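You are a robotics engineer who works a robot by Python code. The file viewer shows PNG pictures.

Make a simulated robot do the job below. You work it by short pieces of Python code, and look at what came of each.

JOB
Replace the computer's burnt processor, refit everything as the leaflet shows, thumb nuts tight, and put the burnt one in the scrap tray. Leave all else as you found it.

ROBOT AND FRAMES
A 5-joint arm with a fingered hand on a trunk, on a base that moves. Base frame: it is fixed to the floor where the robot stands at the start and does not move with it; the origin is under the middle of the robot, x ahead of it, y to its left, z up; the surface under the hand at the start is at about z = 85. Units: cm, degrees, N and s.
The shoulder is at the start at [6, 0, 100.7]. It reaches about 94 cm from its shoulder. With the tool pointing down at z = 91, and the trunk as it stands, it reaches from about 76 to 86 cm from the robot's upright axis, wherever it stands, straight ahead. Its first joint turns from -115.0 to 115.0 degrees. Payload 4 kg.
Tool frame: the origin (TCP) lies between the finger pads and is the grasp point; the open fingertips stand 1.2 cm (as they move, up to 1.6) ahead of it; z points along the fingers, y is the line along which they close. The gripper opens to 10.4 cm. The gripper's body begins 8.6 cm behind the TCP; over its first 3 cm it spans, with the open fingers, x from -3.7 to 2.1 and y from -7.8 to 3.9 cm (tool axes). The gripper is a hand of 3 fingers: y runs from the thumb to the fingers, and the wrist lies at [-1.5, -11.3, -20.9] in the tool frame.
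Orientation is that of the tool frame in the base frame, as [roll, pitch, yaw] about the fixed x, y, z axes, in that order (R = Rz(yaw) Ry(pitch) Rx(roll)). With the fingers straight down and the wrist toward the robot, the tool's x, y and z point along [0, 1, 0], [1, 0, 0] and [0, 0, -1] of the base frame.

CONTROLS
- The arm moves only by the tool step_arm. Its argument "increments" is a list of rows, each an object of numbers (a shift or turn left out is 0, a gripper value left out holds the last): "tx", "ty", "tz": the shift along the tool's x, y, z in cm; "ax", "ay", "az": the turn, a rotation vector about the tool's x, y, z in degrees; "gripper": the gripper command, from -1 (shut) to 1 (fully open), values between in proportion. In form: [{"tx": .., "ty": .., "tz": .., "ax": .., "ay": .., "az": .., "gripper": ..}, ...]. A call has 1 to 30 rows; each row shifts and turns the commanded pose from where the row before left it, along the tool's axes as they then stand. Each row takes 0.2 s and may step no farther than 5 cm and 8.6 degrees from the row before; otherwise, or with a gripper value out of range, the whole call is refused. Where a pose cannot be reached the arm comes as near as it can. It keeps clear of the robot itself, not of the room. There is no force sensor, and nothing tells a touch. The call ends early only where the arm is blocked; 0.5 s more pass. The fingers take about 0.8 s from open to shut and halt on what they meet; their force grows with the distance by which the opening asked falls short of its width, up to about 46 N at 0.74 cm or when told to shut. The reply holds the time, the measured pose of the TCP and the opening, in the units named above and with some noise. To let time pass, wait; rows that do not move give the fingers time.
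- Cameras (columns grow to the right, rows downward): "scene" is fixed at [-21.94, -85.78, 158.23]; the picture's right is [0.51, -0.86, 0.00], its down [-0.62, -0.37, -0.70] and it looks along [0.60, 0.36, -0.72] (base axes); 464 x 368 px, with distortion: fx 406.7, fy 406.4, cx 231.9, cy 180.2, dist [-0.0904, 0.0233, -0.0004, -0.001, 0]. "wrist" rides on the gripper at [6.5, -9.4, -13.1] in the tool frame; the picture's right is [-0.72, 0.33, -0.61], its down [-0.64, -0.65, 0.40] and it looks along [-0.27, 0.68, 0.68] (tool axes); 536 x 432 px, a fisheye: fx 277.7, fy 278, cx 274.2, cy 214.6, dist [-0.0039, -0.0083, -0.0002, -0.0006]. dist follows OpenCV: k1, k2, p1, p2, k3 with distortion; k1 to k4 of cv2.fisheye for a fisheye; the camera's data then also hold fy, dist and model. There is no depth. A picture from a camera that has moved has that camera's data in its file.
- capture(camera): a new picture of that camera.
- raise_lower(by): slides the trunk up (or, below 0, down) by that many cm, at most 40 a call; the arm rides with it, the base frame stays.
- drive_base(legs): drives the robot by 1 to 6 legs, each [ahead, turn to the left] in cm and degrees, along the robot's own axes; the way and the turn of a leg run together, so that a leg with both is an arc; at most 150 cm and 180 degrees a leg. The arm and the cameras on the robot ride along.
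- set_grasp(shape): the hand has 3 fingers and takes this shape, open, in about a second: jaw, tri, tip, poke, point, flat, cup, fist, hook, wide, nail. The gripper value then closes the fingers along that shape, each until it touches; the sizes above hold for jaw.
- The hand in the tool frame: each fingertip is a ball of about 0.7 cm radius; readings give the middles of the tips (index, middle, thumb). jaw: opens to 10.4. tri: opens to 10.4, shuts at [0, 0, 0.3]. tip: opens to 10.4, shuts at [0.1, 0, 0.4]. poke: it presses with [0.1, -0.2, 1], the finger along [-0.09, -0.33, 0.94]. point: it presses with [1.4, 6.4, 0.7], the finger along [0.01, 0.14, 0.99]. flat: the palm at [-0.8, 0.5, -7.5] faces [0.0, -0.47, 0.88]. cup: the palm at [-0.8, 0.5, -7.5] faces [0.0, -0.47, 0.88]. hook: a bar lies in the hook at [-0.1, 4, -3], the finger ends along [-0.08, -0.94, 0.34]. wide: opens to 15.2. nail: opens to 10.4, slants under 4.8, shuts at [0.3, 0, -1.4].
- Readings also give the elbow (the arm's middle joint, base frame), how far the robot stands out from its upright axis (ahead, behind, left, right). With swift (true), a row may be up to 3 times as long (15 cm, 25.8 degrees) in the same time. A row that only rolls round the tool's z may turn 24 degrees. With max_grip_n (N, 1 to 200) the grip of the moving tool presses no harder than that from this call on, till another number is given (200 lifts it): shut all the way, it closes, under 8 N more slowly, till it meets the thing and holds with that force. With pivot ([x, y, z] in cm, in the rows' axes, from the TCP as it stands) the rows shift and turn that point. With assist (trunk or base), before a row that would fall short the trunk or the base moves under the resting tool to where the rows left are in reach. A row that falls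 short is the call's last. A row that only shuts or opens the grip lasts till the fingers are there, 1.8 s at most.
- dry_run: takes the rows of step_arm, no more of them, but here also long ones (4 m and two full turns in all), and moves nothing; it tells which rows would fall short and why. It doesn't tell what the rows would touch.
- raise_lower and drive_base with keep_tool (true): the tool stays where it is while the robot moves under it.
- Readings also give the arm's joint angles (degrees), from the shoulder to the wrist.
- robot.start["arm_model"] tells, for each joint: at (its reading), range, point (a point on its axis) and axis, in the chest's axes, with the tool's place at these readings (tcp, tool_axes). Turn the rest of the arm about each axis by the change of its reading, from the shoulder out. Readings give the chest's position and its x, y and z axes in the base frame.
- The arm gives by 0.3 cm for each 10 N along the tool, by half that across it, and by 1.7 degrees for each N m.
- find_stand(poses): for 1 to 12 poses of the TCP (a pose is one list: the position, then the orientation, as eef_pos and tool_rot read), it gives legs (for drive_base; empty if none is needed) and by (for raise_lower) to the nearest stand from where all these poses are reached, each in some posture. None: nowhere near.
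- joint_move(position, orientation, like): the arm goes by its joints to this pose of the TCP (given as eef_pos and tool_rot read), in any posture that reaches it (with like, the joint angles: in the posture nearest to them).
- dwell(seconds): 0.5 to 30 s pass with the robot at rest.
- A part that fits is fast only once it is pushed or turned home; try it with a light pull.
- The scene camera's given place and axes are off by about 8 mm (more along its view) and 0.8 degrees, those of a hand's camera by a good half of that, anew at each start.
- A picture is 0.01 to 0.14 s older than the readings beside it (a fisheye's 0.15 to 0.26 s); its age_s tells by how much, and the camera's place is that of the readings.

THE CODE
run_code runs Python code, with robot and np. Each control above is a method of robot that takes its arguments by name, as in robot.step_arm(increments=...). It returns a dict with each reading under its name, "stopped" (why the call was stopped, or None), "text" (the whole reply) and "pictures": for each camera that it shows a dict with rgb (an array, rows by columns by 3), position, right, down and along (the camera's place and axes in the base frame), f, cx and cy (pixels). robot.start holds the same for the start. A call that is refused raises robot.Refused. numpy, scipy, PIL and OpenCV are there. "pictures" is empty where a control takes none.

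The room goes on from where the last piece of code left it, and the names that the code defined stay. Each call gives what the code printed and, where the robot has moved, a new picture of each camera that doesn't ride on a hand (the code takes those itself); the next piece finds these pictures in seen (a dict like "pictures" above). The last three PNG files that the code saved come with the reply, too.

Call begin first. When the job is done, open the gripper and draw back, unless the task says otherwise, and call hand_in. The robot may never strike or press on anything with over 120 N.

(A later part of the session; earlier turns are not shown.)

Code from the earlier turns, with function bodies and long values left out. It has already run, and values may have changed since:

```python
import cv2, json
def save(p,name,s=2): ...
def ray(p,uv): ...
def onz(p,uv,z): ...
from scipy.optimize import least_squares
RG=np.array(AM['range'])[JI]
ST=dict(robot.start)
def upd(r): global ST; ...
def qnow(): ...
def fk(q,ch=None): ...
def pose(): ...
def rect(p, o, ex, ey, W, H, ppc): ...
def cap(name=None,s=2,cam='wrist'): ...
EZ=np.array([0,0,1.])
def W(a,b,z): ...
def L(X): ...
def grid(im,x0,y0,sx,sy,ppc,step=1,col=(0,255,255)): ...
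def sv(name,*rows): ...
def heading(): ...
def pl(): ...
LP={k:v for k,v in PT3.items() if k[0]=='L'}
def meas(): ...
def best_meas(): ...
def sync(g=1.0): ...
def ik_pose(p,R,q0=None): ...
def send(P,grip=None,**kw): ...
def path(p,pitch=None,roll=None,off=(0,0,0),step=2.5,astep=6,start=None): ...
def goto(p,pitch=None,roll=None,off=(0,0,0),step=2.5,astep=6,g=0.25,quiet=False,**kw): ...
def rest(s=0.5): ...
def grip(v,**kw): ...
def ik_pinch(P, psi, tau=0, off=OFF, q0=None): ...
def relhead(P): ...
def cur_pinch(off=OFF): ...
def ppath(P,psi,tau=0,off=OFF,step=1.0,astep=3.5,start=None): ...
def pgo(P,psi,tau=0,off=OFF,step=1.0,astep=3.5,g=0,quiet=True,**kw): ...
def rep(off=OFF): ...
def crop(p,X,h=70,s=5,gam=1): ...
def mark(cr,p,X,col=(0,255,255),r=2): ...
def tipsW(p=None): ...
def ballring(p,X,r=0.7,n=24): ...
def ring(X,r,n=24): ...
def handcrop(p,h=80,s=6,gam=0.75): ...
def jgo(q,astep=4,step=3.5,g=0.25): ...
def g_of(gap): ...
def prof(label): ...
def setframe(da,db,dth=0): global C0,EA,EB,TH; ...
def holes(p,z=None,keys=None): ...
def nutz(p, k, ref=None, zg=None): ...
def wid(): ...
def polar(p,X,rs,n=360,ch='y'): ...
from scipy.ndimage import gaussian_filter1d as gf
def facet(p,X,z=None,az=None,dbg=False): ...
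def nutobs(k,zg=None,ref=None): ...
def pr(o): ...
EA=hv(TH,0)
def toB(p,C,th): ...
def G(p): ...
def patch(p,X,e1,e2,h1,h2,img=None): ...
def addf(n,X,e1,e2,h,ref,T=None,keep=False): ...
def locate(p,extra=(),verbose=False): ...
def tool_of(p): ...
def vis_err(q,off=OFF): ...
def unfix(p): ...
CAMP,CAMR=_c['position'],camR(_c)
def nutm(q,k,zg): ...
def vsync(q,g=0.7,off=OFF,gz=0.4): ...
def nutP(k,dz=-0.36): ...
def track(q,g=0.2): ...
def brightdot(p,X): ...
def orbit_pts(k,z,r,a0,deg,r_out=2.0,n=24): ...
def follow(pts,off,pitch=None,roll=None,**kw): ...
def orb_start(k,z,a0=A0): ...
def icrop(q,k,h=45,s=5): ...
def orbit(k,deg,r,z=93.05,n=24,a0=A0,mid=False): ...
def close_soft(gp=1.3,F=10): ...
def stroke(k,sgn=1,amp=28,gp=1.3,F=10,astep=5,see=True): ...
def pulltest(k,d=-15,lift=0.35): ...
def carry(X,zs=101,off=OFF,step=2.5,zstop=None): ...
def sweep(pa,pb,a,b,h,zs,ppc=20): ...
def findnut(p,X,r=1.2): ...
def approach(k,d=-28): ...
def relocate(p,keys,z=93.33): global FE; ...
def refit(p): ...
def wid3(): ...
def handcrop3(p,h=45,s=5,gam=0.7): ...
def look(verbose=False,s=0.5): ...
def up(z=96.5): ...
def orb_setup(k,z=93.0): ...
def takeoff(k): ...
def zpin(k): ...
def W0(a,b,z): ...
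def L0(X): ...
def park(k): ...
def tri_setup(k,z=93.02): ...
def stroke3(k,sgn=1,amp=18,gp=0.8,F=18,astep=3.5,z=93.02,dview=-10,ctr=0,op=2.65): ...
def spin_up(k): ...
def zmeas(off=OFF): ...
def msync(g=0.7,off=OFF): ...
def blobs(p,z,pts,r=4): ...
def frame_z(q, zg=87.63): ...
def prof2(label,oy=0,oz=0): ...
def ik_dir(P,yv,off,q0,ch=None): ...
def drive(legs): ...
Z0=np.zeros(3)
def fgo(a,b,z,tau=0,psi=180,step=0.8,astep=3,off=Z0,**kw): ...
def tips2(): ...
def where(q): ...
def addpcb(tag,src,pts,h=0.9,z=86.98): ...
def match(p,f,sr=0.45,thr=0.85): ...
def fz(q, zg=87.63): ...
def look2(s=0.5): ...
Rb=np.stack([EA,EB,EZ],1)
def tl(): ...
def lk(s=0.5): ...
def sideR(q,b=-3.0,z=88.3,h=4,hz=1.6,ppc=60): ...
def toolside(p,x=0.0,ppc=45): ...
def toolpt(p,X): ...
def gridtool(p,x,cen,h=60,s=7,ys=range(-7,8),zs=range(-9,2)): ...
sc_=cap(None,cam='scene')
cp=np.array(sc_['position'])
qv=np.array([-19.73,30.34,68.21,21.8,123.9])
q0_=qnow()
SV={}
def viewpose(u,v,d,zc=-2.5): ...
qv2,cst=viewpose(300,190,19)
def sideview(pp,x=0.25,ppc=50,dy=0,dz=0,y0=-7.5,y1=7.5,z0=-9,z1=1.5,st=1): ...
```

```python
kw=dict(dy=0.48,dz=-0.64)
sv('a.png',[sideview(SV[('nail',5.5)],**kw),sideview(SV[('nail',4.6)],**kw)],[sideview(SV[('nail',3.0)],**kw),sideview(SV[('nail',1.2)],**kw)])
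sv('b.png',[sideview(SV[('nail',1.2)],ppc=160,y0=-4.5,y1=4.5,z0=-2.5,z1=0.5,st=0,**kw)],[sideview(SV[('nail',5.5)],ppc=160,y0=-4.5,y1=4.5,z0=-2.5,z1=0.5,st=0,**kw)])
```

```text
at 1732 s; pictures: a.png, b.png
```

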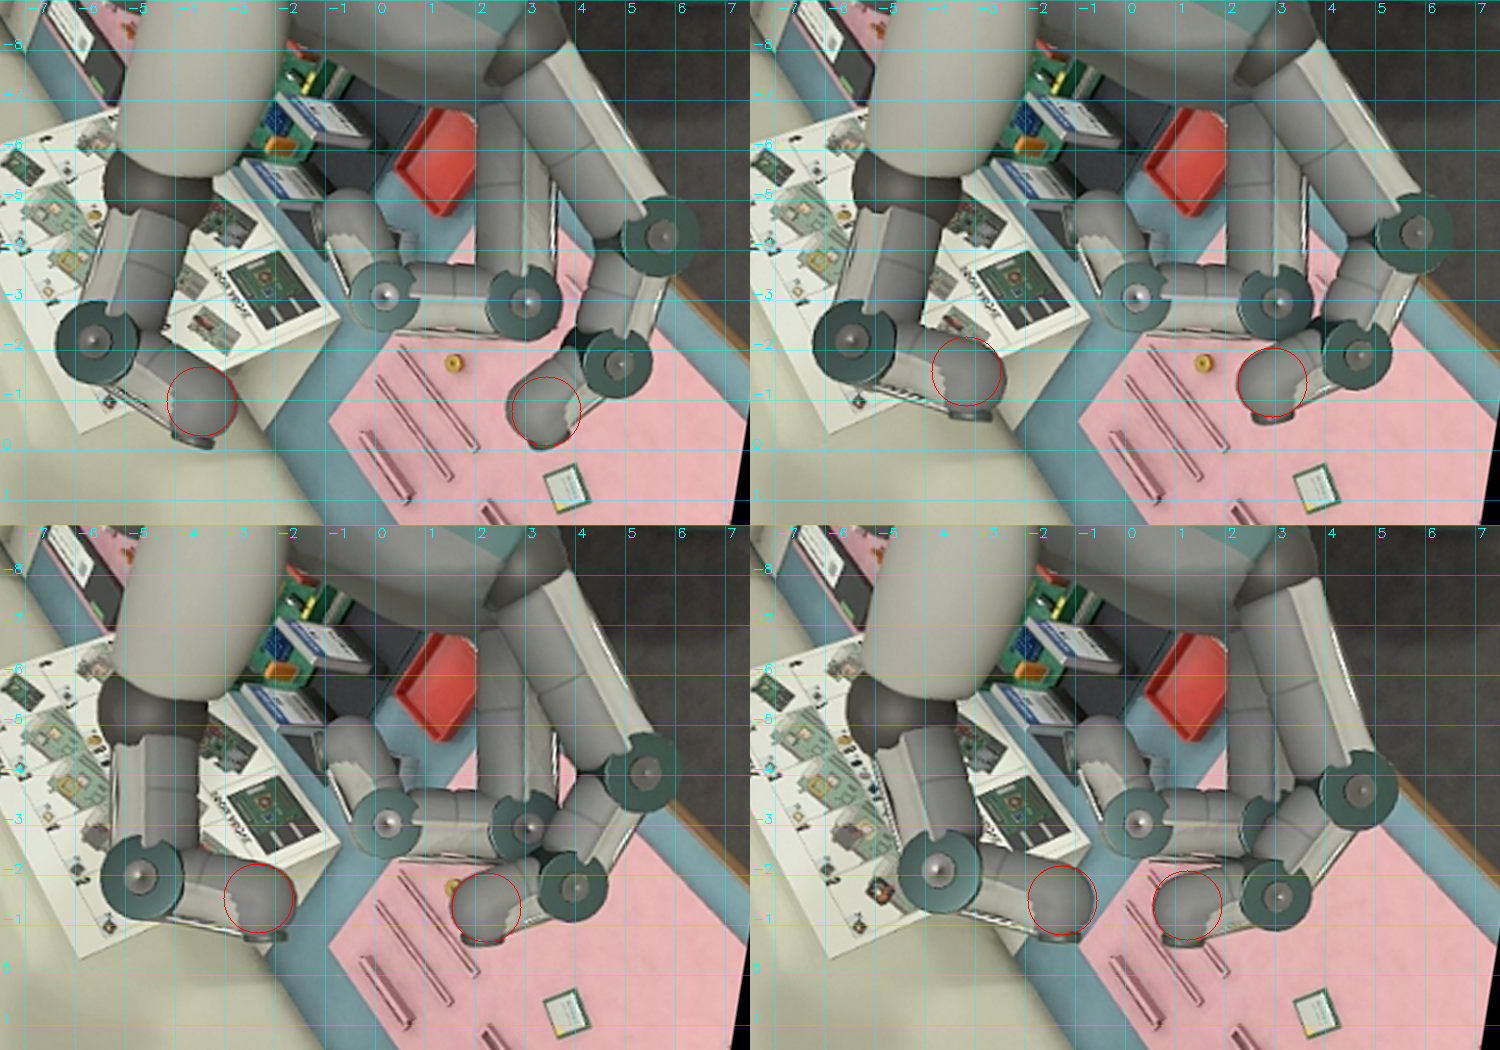

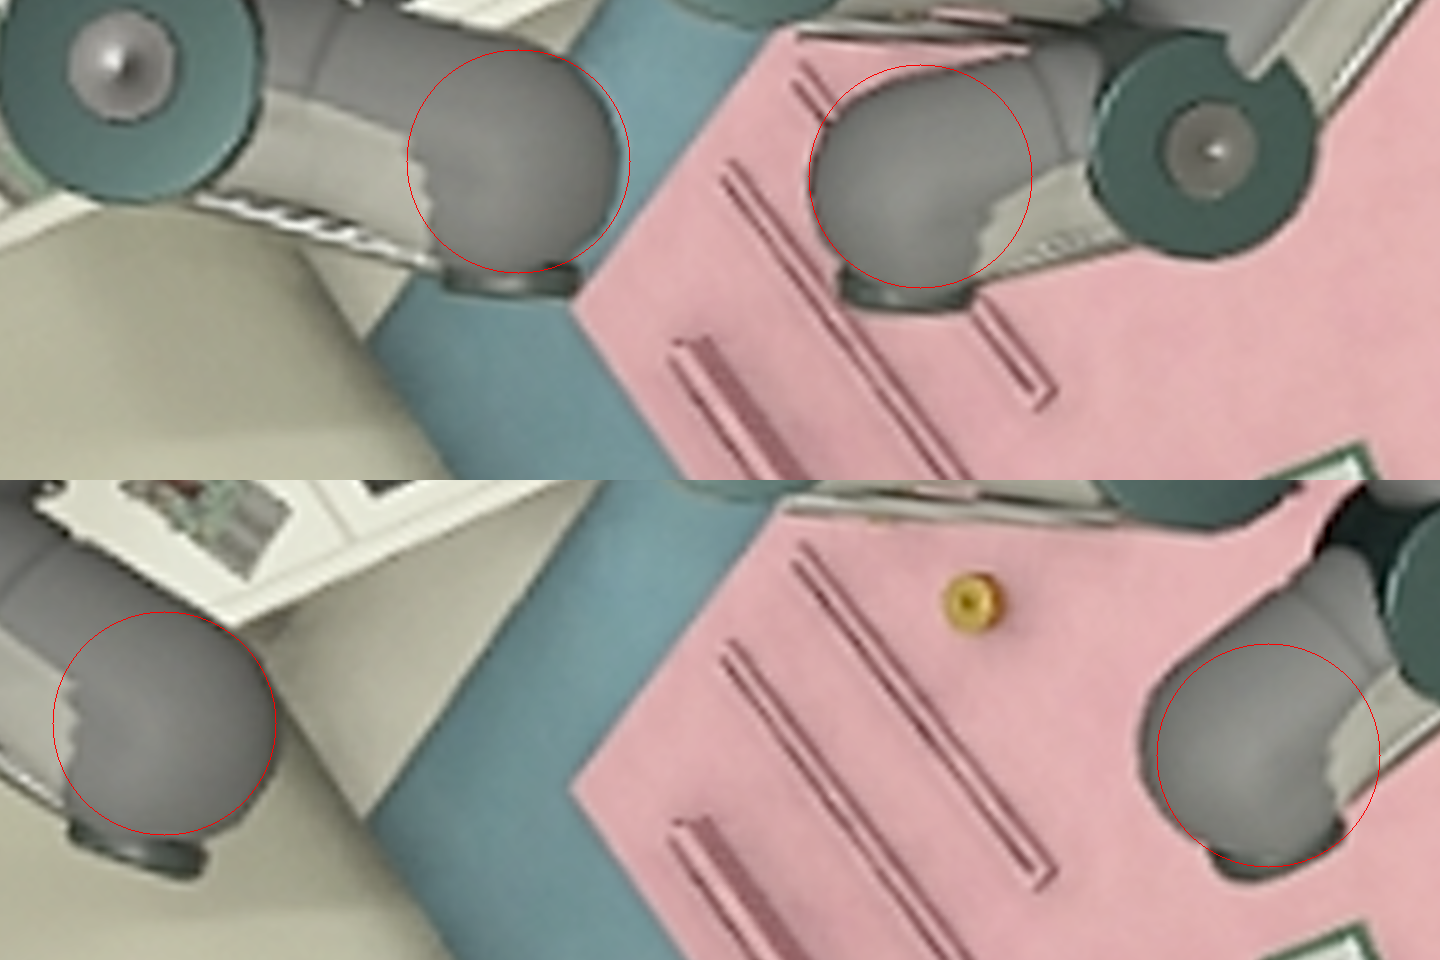

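```python
for sh,gps in (('tip',(6.0,3.4)),('tri',(6.0,)),('jaw',(6.0,)),('nail',(5.7,5.3,5.0,3.6))):
    upd(robot.set_grasp(shape=sh))
    for gp_ in gps:
        grip(g_of(gp_),max_grip_n=20); rest(0.6); pp=cap(None,cam='scene'); pp['ft']=np.array(ST['fingertips']); SV[(sh,gp_)]=pp; print(sh,gp_,pp['ft'][[0,2]].ravel())
kw=dict(dy=0.48,dz=-0.64,z0=-7,z1=2)
sv('a.png',[sideview(SV[('tip',6.0)],**kw),sideview(SV[('tip',3.4)],**kw)],[sideview(SV[('tri',6.0)],**kw),sideview(SV[('jaw',6.0)],**kw)])
sv('b.png',[sideview(SV[('nail',5.7)],**kw),sideview(SV[('nail',5.3)],**kw)],[sideview(SV[('nail',5.0)],**kw),sideview(SV[('nail',3.6)],**kw)])
```

```text
tip 6.0 [-0.03  3.72  0.43  0.01 -3.79  0.31]
tip 3.4 [ 0.04  2.36  0.4  -0.08 -2.49  0.33]
tri 6.0 [ 0.82  3.61  0.38  0.   -3.83  0.26]
jaw 6.0 [ 0.61  3.7   0.4  -0.03 -3.83  0.34]
nail 5.7 [ 0.03  3.47 -0.75 -0.03 -3.51 -0.81]
nail 5.3 [ 0.    3.38 -0.94 -0.02 -3.46 -1.15]
nail 5.0 [ 0.14  3.09 -1.2   0.17 -3.25 -1.31]
nail 3.6 [ 0.18  2.48 -1.35  0.19 -2.66 -1.5 ]
at 1751 s; pictures: scene, a.png, b.png
```

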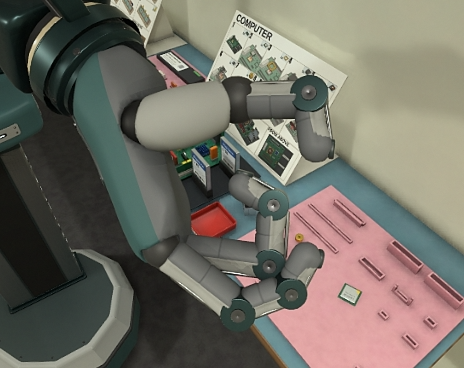

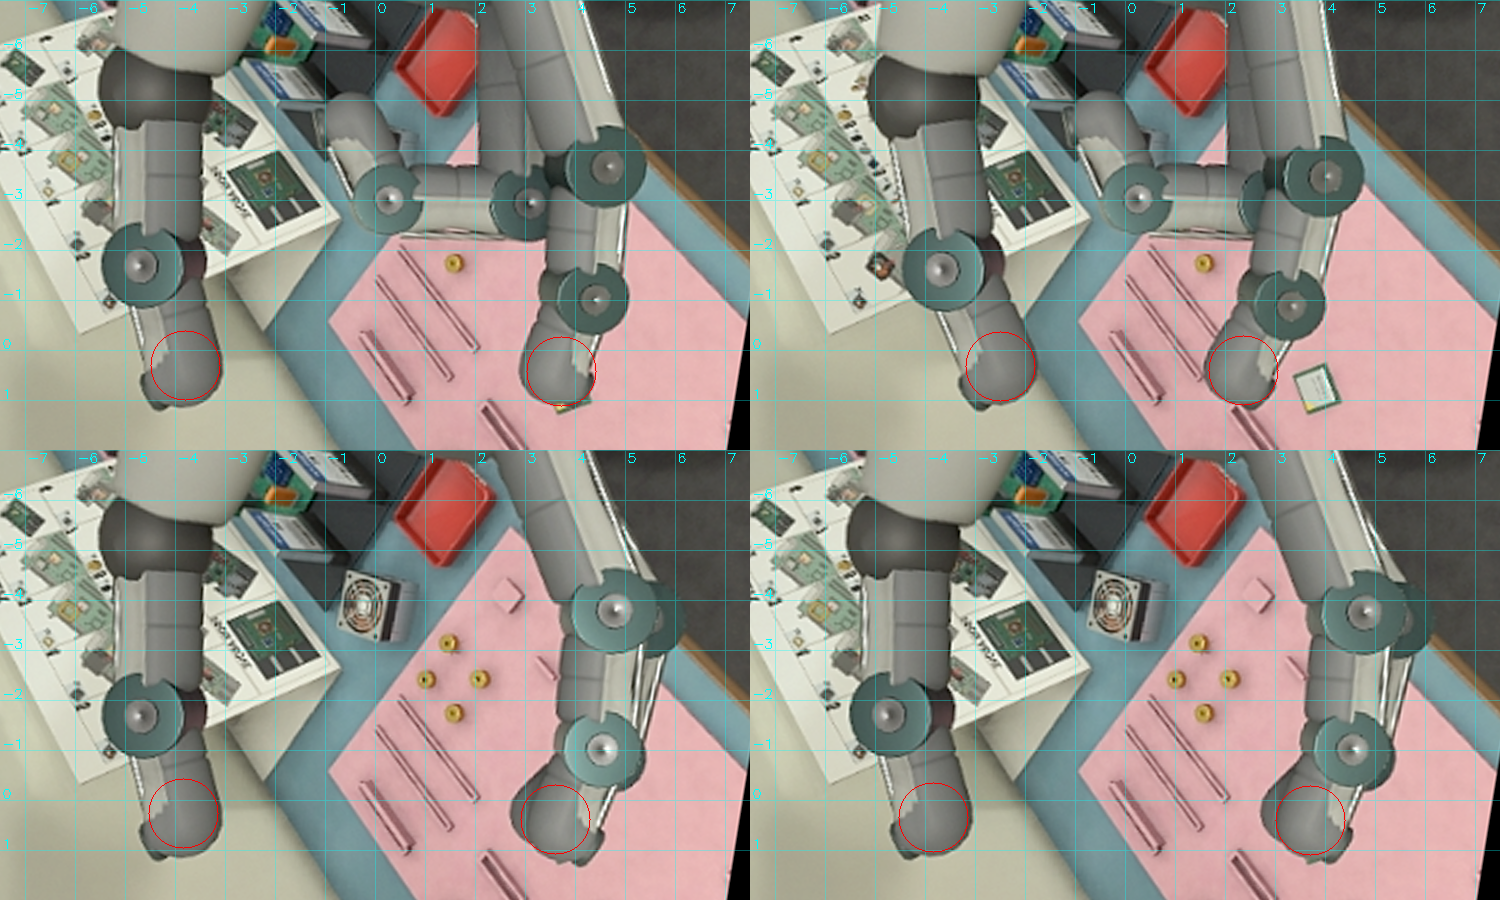

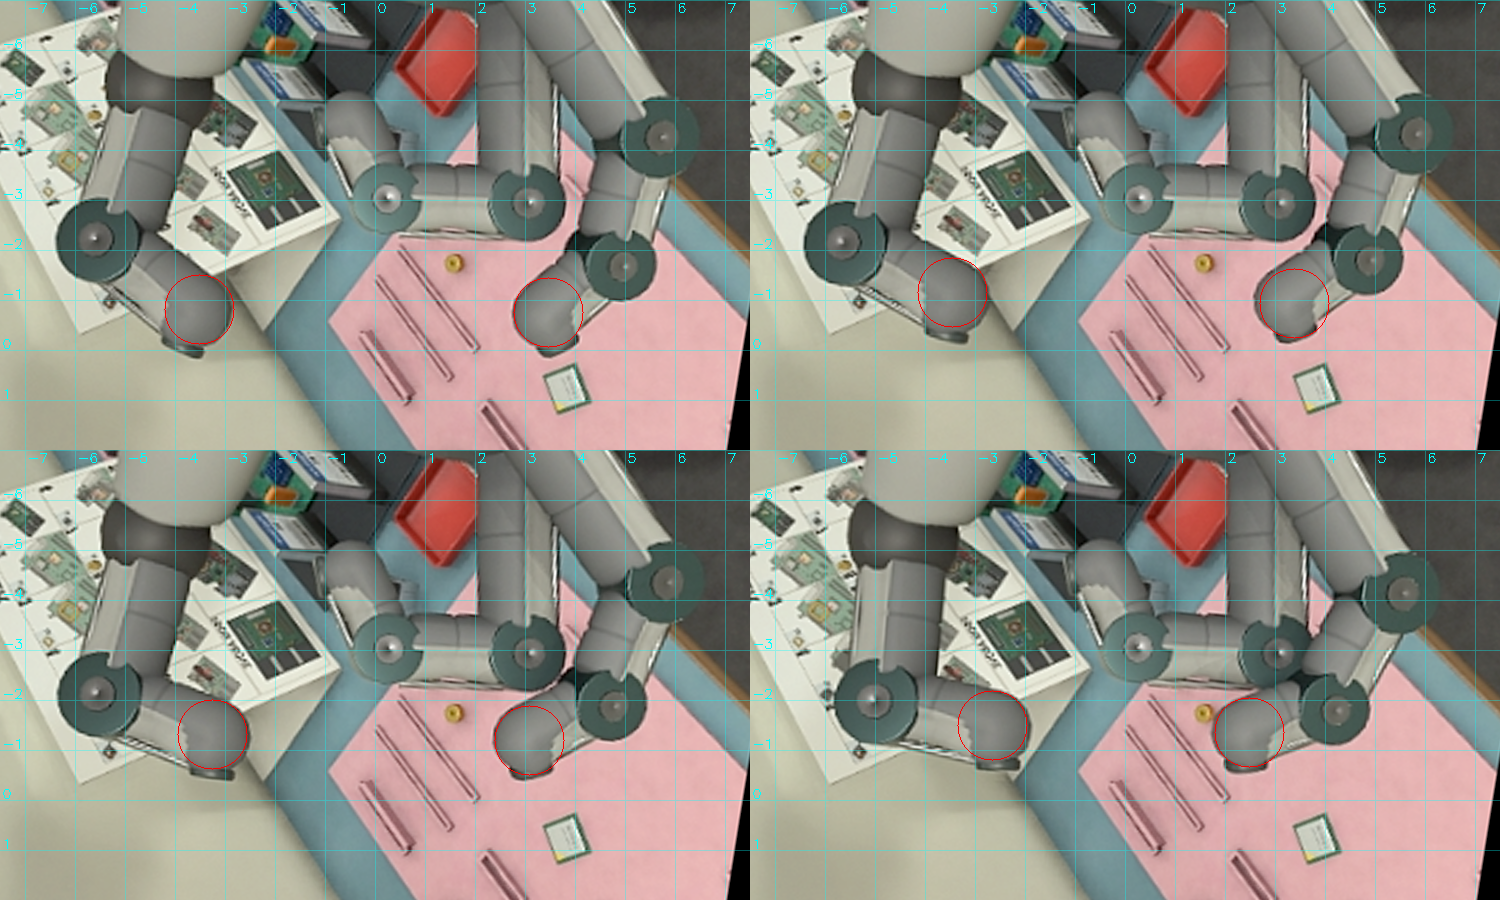

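```python
upd(robot.set_grasp(shape='tip')); grip(g_of(6.5),max_grip_n=10)
jgo(qv); jgo(np.array([-76.5,3.3,104.6,82.,140.]))
goto(W(-2,0,103),217.4,170,astep=7)
fgo(0,0.1,97,0,step=1.5)
q=lk(); print(q['corr'],q['n'],vis_err(q,Z0),ST['fingertips'],tl())
def fedge(q,b=-3.0,lo=86.6,hi=93.5,aa=(1.6,-1.6)):
    out=[]
    for a in aa:
        A=rect(q,W(a+0.4,b,hi),-EA,-EZ,0.8,hi-lo,50).astype(float).mean(1)
        y=(A[:,0]-A[:,2])/(A.sum(1)+30)*(A[:,1]>0.6*A[:,0])
        idx=np.where(y>0.12)[0]
        if len(idx)==0: out.append(np.nan); continue
        i=idx.max(); w=A[max(0,i-25):i+25,0]; g=-np.gradient(gf(w,2)); out.append(round(hi-(max(0,i-25)+g.argmax()+.5)/50,2))
    return out
print(fedge(q)); sv('c.png',[sideR(q)]); save(q,'d.png',2)
```

```text
at [ -1.95  -0.26 102.81] err [ 0.05 -0.26 -0.19] rerr [ 0.1  -0.04  0.07] q [-81.2  53.   69.8  94.5 169.8] gap 6.65
[ 0.15 -0.06  0.04 -0.    0.01 -0.04] 30 [-0.15 -0.09  0.02] [[0.01, 3.91, 0.4], [-0.9, -0.35, -4.67], [-0.01, -4.23, 0.32]] (array([-3.94, -0.03, 96.54]), array([ 4.2 , -0.01, 96.58]))
[np.float64(87.15), np.float64(87.11)]
at 1767 s; pictures: scene, c.png, d.png
```

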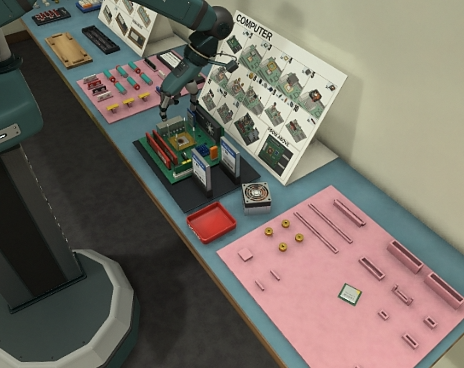

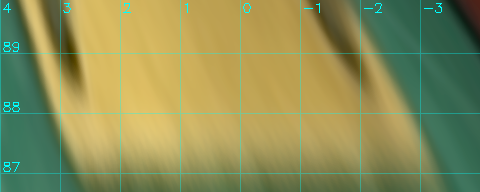

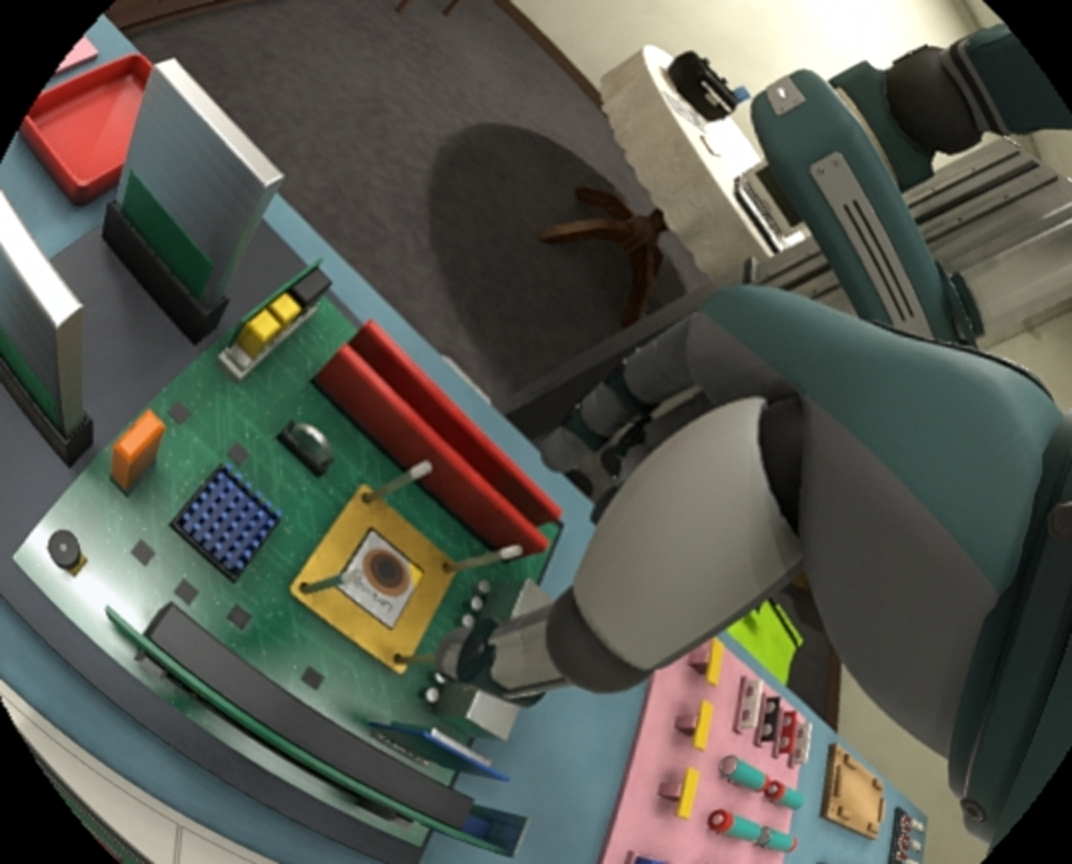

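```python
grip(g_of(6.25),max_grip_n=10); rest(); print(ST['fingertips'])
fgo(0.1,0.1,90.5,0.5,step=1.2); q=lk(); print(vis_err(q,Z0),tl())
fgo(0.1,0.1,88.5,0.5,step=0.6); q=lk(); print(vis_err(q,Z0),tl(),fedge(q))
fgo(0.1,0.1,88.17,0.5,step=0.2); q=lk(); print(vis_err(q,Z0),tl(),fedge(q),ST['fingertips'])
sv('d.png',[crop(q,W(0,0,87.6),100,4,0.8)[0]])
```

```text
[[-0.04, 3.71, 0.39], [-0.86, -0.34, -4.73], [-0.03, -3.91, 0.27]]
[-0.09 -0.12 -0.01] (array([-3.64,  0.11, 90.1 ]), array([ 3.98,  0.07, 90.23]))
[-0.19 -0.04  0.03] (array([-3.7 ,  0.07, 88.13]), array([ 3.92,  0.03, 88.26])) [np.float64(87.33), np.float64(87.29)]
[-0.22  0.03  0.08] (array([-3.77,  0.33, 87.79]), array([ 3.85,  0.3 , 87.92])) [np.float64(87.31), np.float64(87.31)] [[-0.04, 3.71, 0.39], [-0.86, -0.34, -4.73], [-0.03, -3.91, 0.27]]
at 1773 s; pictures: scene, d.png
```

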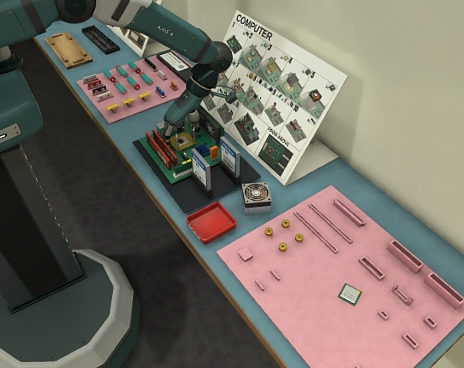

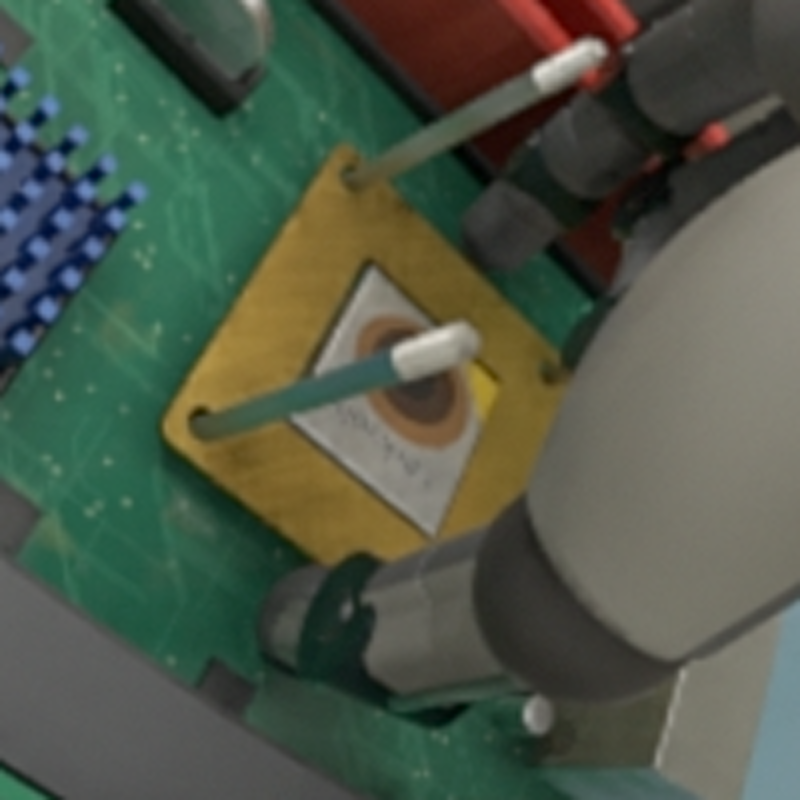

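```python
fgo(0.12,0.0,88.3,-0.3,step=0.2); fgo(0.12,0.0,88.15,-0.3,step=0.2); q=lk(); print(vis_err(q,Z0),tl(),fedge(q))
grip(g_of(5.3),max_grip_n=3); print(ST['time'],ST['fingertips'])
q=lk(); print(ST['time'],vis_err(q,Z0),tl(),fedge(q),ST['fingertips'])
fgo(0.12,0.0,89.2,-0.3,step=0.5)
for i in range(3):
    q=lk(); print(ST['time'],vis_err(q,Z0),tl(),fedge(q),ST['fingertips'][0],ST['fingertips'][2])
sv('d.png',[crop(q,W(0,0,87.6),100,4,0.8)[0]])
```

```text
[-0.15 -0.03  0.07] (array([-3.66,  0.06, 87.78]), array([ 3.96,  0.04, 87.89])) [np.float64(87.33), np.float64(87.31)]
1775.6 [[0.07, 3.52, 0.36], [-0.9, -0.36, -5.15], [-0.07, -3.62, 0.31]]
1776.1 [-0.15 -0.03  0.09] (array([-3.49, -0.05, 87.83]), array([ 3.65,  0.09, 87.87])) [np.float64(87.35), np.float64(87.33)] [[0.07, 3.52, 0.36], [-0.94, -0.37, -5.37], [-0.07, -3.62, 0.31]]
1777.7 [-0.17 -0.    0.  ] (array([-3.36, -0.07, 88.82]), array([ 3.41,  0.04, 88.85])) [np.float64(87.31), np.float64(87.31)] [0.04, 3.33, 0.38] [-0.07, -3.44, 0.3]
1778.2 [-0.16 -0.01 -0.  ] (array([-3.36, -0.07, 88.82]), array([ 3.41,  0.04, 88.85])) [np.float64(87.33), np.float64(87.33)] [0.04, 3.33, 0.38] [-0.07, -3.44, 0.3]
1778.7 [-0.16 -0.   -0.01] (array([-3.36, -0.07, 88.82]), array([ 3.41,  0.04, 88.85])) [np.float64(87.33), np.float64(87.33)] [0.04, 3.33, 0.38] [-0.07, -3.44, 0.3]
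at 1779 s; pictures: scene, d.png
```

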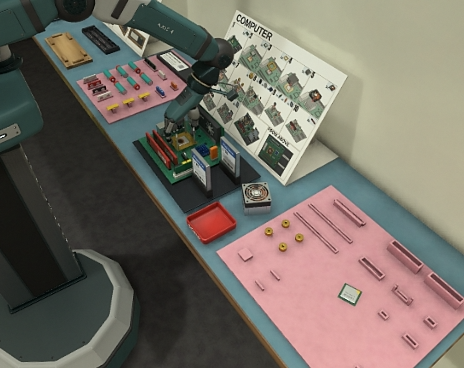

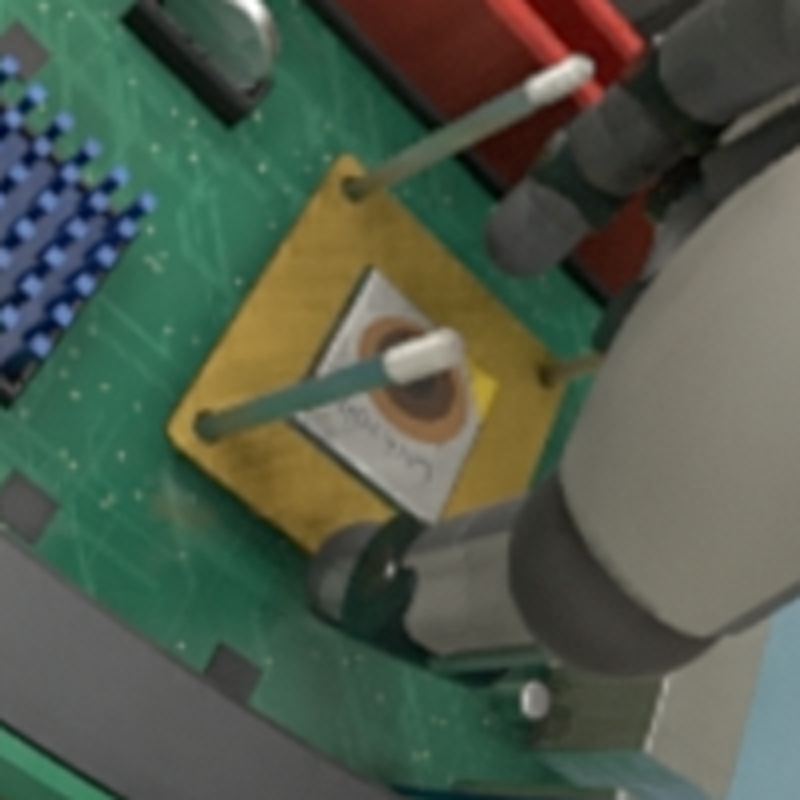

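```python
fgo(0.12,0.0,94,-0.3,step=1.2); fgo(0.12,0,100,-0.3,step=2)
upd(robot.set_grasp(shape='nail')); grip(g_of(5.4),max_grip_n=8); rest(); print(ST['fingertips'],ST['finger_gap'])
TB=np.array([0.03,-3.48,-1.06])   # thumb ball at this opening
def bgo(a,z,tau,b=0.0,step=0.6,astep=2.5,**kw): return fgo(a,b,z,tau,step=step,astep=astep,off=TB,**kw)
def balls(q):
    a,R=tool_of(q); T=a+np.array(ST['fingertips'])@R.T; return np.round(L(T[0]),2),np.round(L(T[2]),2)
bgo(3.65,96,-3,step=1.5); bgo(3.65,92,-8,step=1.0); bgo(3.65,89.2,-11.5,step=0.7)
q=lk(); print(vis_err(q,TB),balls(q),tl(),fedge(q),qnow())
save(q,'d.png',2)
```

```text
[[-0.02, 3.39, -0.95], [-0.88, -0.39, -4.72], [0.06, -3.48, -0.95]] 5.42
[-0.06  0.11 -0.03] (array([-3.16,  0.18, 90.44]), array([ 3.57,  0.1 , 89.06])) (array([-3.18,  0.09, 90.38]), array([ 3.55,  0.02, 88.99])) [np.float64(87.37), np.float64(87.41)] [-82.1  87.   31.2 110.9 170.4]
at 1789 s; pictures: scene, d.png
```

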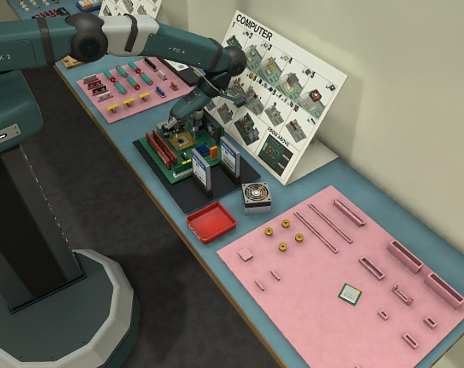

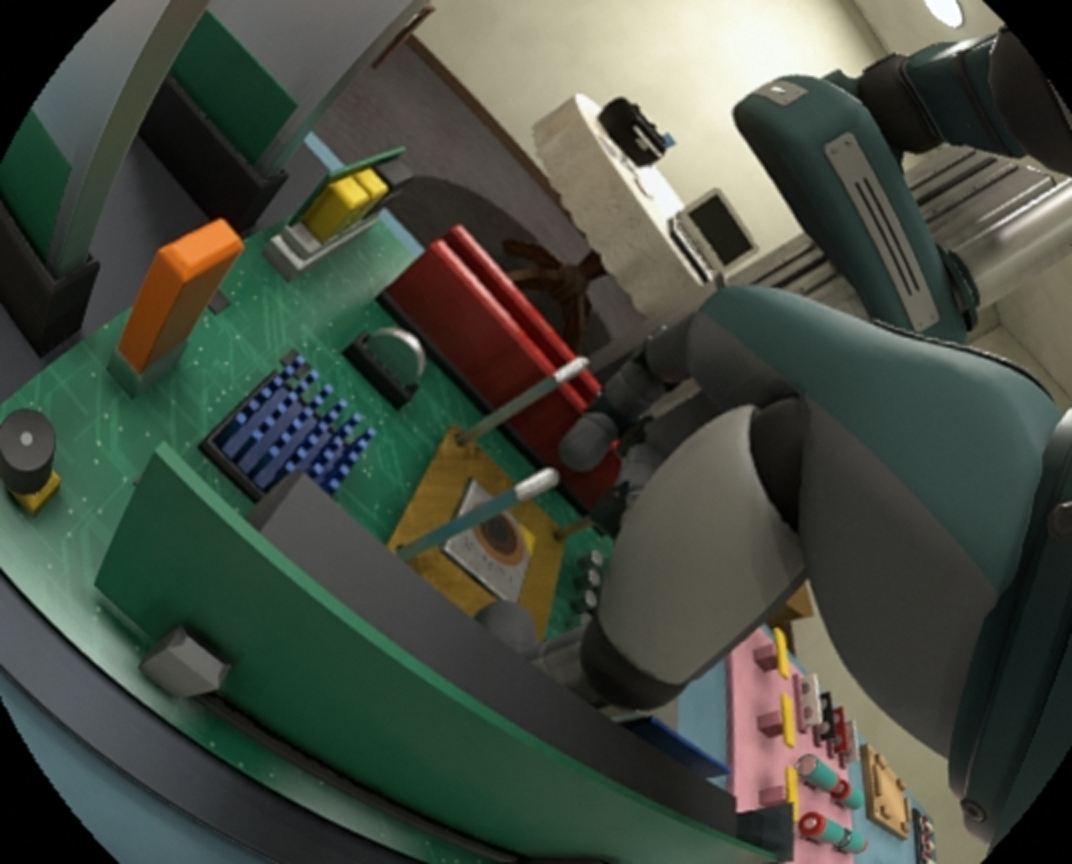

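```python
pm,Rn=pose(); print('cam',L(q['position']),'wrist',L(pm+Rn@np.array([-1.5,-11.3,-20.9])))
print(LP if not isinstance(LP,dict) else LP.keys())
s=cap(None,cam='scene')
# leaflet corners from scene picture
print('bottom right',L(onz(s,[[286,184]],85.3)[0]) if np.ndim(onz(s,[[286,184]],85.3))>1 else L(onz(s,[[286,184]],85.3)))
sv('a.png',[cv2.resize(s['rgb'][0:200,120:360],None,fx=5,fy=5,interpolation=cv2.INTER_CUBIC)])
```

```text
cam [11.26 -7.28 98.74] wrist [ 15.23  -0.99 106.99]
dict_keys(['L52_52', 'L52_97', 'L52_142', 'L52_232', 'L52_277', 'L52_322', 'L52_367', 'L97_52', 'L97_97', 'L97_142', 'L97_187', 'L97_232', 'L97_322', 'L97_367', 'L142_52', 'L142_97', 'L142_142', 'L142_187', 'L142_232', 'L142_277', 'L142_322', 'L142_367', 'L187_52', 'L187_97', 'L187_142', 'L187_232', 'L187_277', 'L232_52', 'L232_97', 'L232_142', 'L232_232', 'L232_277', 'L232_322', 'L277_52', 'L277_97', 'L277_277', 'L277_322', 'L322_52', 'L322_97', 'L322_142', 'L322_187', 'L322_322', 'L367_52', 'L367_97', 'L367_322', 'L412_97', 'L412_142', 'L412_187', 'L412_232', 'L412_277', 'L412_367', 'L457_52', 'L457_97', 'L457_187', 'L457_232', 'L457_322', 'L457_367', 'L502_52', 'L502_97', 'L502_187', 'L502_322'])
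bottom right [ 14.06 -26.32  85.3 ]
at 1789 s; pictures: a.png
```

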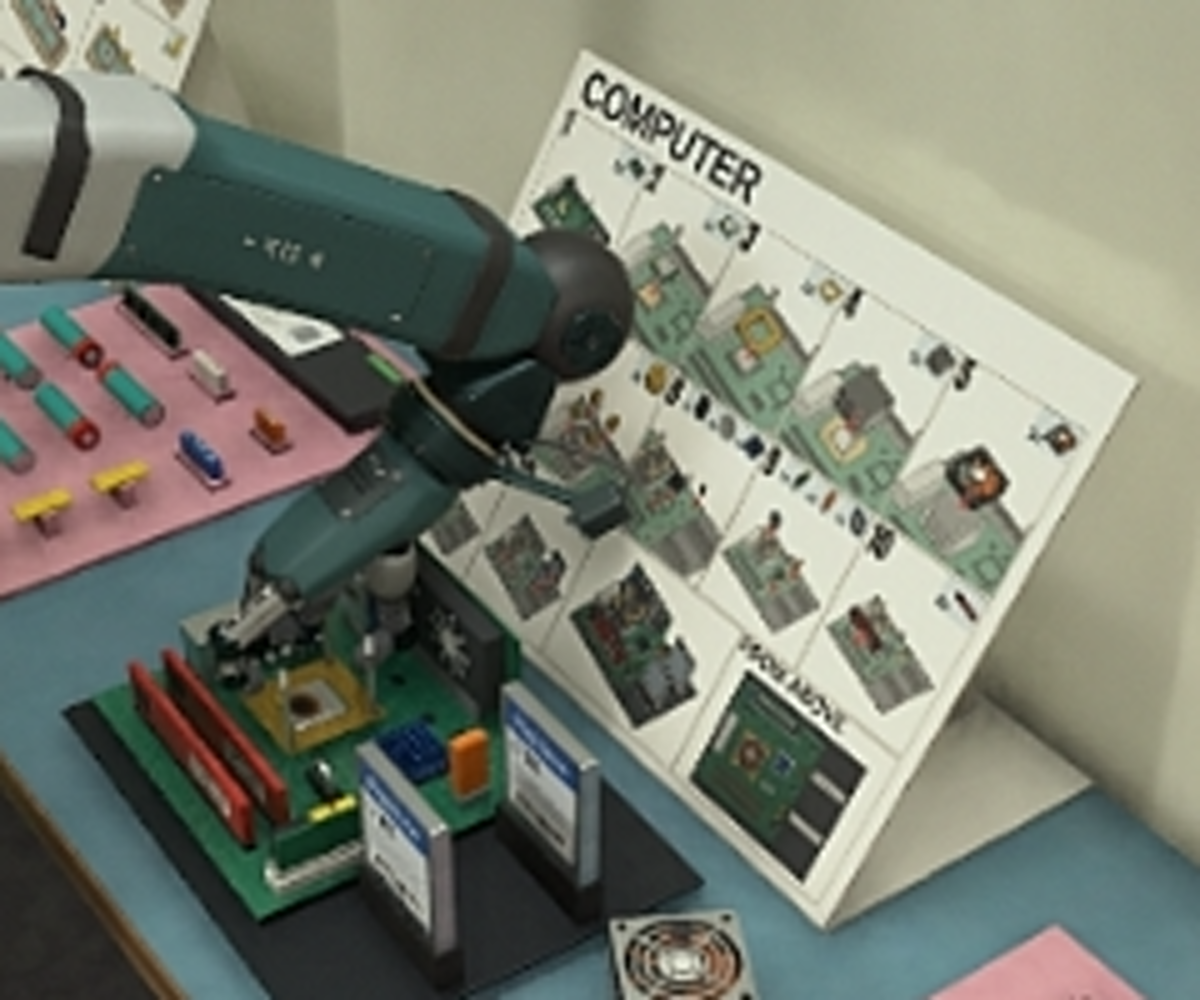

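```python
r_=ray(s,[[347.6,76]])[0]; o=L(s['position']); d=Rb.T@r_; t=(-26.32-o[1])/d[1]; tp=o+t*d; print(tp)
n=np.array([-(tp[2]-85.3),tp[0]-14.06]); n/=np.linalg.norm(n)
for nm_,X in(('wrist',L(pm+Rn@np.array([-1.5,-11.3,-20.9]))),('cam',L(q['position']))): print(nm_,n@[X[0]-14.06,X[2]-85.3])
```

```text
[ 28.22 -26.32 111.33]
wrist 9.339616268215508
cam 8.884751138888456
at 1789 s; pictures: none, as the robot has not moved
```

```python
def st(tag=''):
    global q
    q=lk(); e=vis_err(q,TB); f=fedge(q,aa=(1.2,-1.6)); B=balls(q); ft=np.array(ST['fingertips'])
    print(tag,'t',ST['time'],'err',e,'I',B[0],'T',B[1],'edge',np.array(f),'tilt %.1f'%np.degrees(np.arctan((f[1]-f[0])/2.8)),'tips',ft[0,1:],ft[2,1:]); return q
ims=[]
for z in (88.5,88.3,88.18,88.08):
    bgo(3.62,z,-11.5,b=-0.05,step=0.3); st(z); ims.append(crop(q,W(0,0,88),80,3,0.75)[0])
sv('d.png',ims[:2],ims[2:])
```

```text
88.5 t 1790.2 err [-0.17  0.08 -0.  ] I [-3.3   0.09 89.77] T [ 3.43  0.01 88.39] edge [87.39 87.37] tilt -0.4 tips [ 3.39 -0.95] [-3.48 -0.95]
88.3 t 1791.2 err [-0.21  0.12  0.04] I [-3.34  0.13 89.6 ] T [ 3.4   0.08 88.39] edge [87.45 87.71] tilt 5.3 tips [ 3.39 -0.95] [-3.46 -1.11]
88.18 t 1792.3 err [-0.13  0.04  0.09] I [-3.26  0.06 89.54] T [ 3.45  0.06 88.26] edge [87.49 87.73] tilt 4.9 tips [ 3.39 -0.95] [-3.44 -1.03]
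88.08 t 1793.5 err [-0.11  0.04 -0.01] I [-3.24  0.04 89.35] T [ 3.61  0.01 87.96] edge [87.47 87.39] tilt -1.6 tips [ 3.39 -0.95] [-3.6  -0.97]
at 1794 s; pictures: scene, d.png
```

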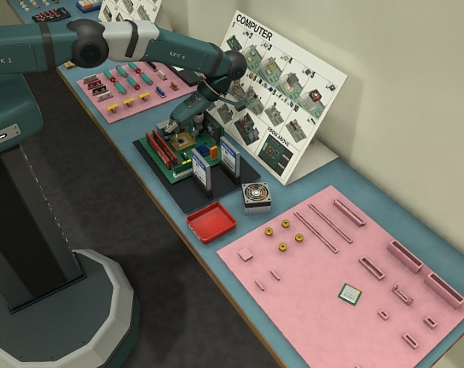

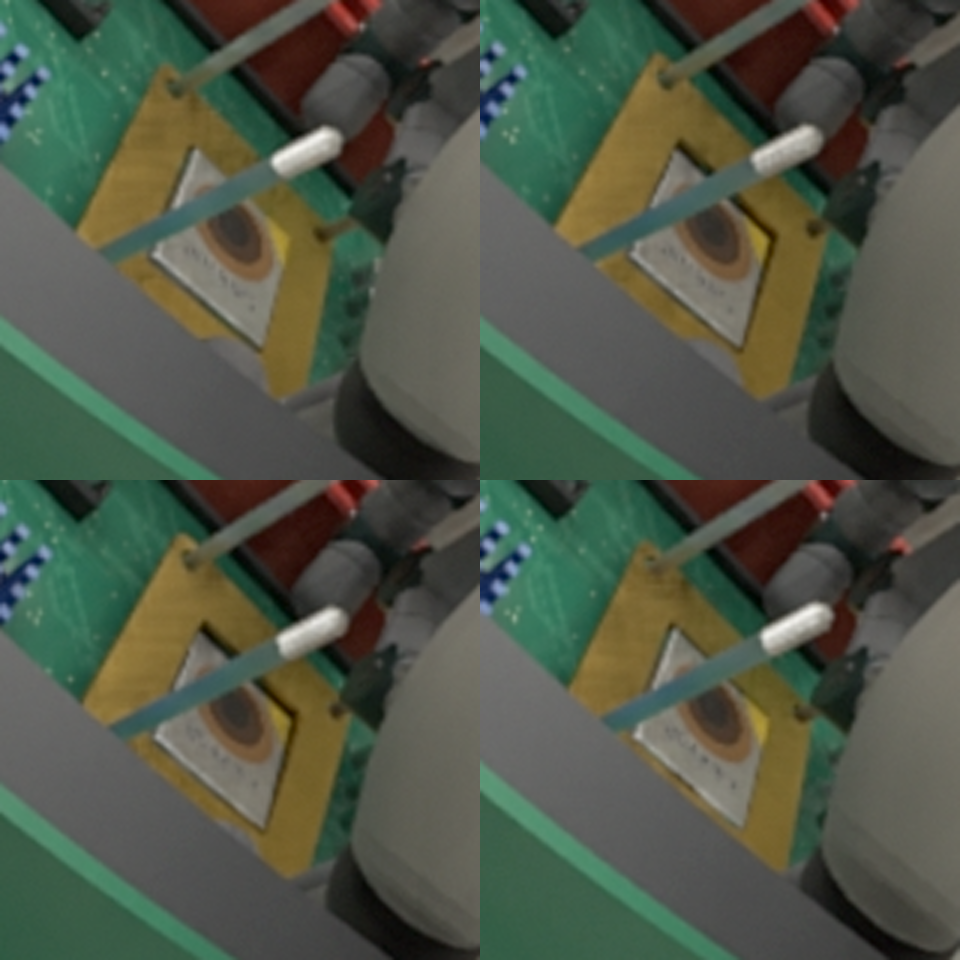

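```python
ims=[]
for a_,z in ((3.5,88.08),(3.45,88.35),(3.45,88.6),(3.45,88.9)):
    bgo(a_,z,-11.5,b=-0.05,step=0.15); st(z); ims.append(crop(q,W(0,0,88),80,3,0.75)[0])
sv('d.png',ims[:2],ims[2:])
```

```text
88.08 t 1794.4 err [-0.09  0.01 -0.03] I [-3.34  0.02 89.34] T [ 3.51 -0.02 87.94] edge [87.43 87.37] tilt -1.2 tips [ 3.39 -0.95] [-3.6  -0.97]
88.35 t 1795.6 err [-0.14 -0.   -0.02] I [-3.44  0.01 89.61] T [ 3.3   0.04 88.29] edge [87.53 87.45] tilt -1.6 tips [ 3.39 -0.95] [-3.48 -1.01]
88.6 t 1797.0 err [-0.09  0.03  0.05] I [-3.39  0.07 89.92] T [ 3.36  0.02 88.58] edge [87.87 87.53] tilt -6.9 tips [ 3.39 -0.95] [-3.49 -0.99]
88.9 t 1798.2 err [-0.15  0.02 -0.03] I [-3.45  0.06 90.15] T [ 3.27 -0.08 88.84] edge [87.77 87.63] tilt -2.9 tips [ 3.39 -0.95] [-3.46 -1.03]
at 1798 s; pictures: scene, d.png
```

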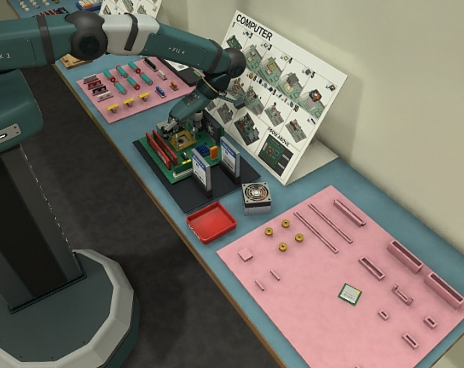

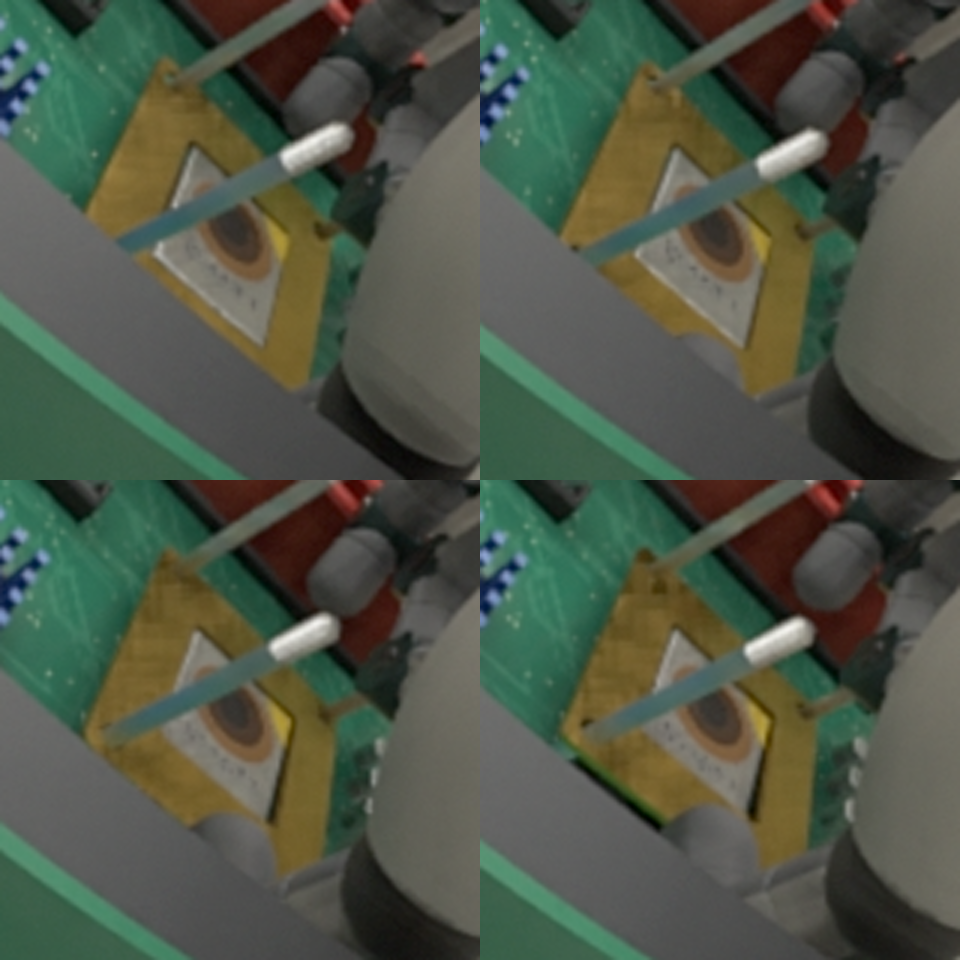

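```python
ims=[sideR(q,z=88.6,hz=2)]; cs=[crop(q,W(0,0,88),80,3,0.75)[0]]
for a_,z in ((3.45,89.2),(3.45,89.5),(3.45,89.8)):
    bgo(a_,z,-11.5,b=-0.05,step=0.15); st(z); ims.append(sideR(q,z=88.6,hz=2)); cs.append(crop(q,W(0,0,88),80,3,0.75)[0])
sv('c.png',ims[:2],ims[2:]); sv('d.png',cs[:2],cs[2:])
```

```text
89.2 t 1799.7 err [-0.12 -0.    0.02] I [-3.42  0.03 90.49] T [ 3.4  -0.01 89.11] edge [88.09 87.53] tilt -11.3 tips [ 3.39 -0.95] [-3.57 -0.96]
89.5 t 1801.0 err [-0.1  -0.01 -0.11] I [-3.4   0.01 90.69] T [ 3.36 -0.08 89.33] edge [88.15 87.55] tilt -12.1 tips [ 3.39 -0.95] [-3.5  -1.01]
89.8 t 1802.3 err [-0.07 -0.11  0.11] I [-3.37 -0.08 91.19] T [ 3.26 -0.11 90.04] edge [88.19 87.59] tilt -12.1 tips [ 3.39 -0.95] [-3.34 -1.16]
at 1802 s; pictures: scene, c.png, d.png
```

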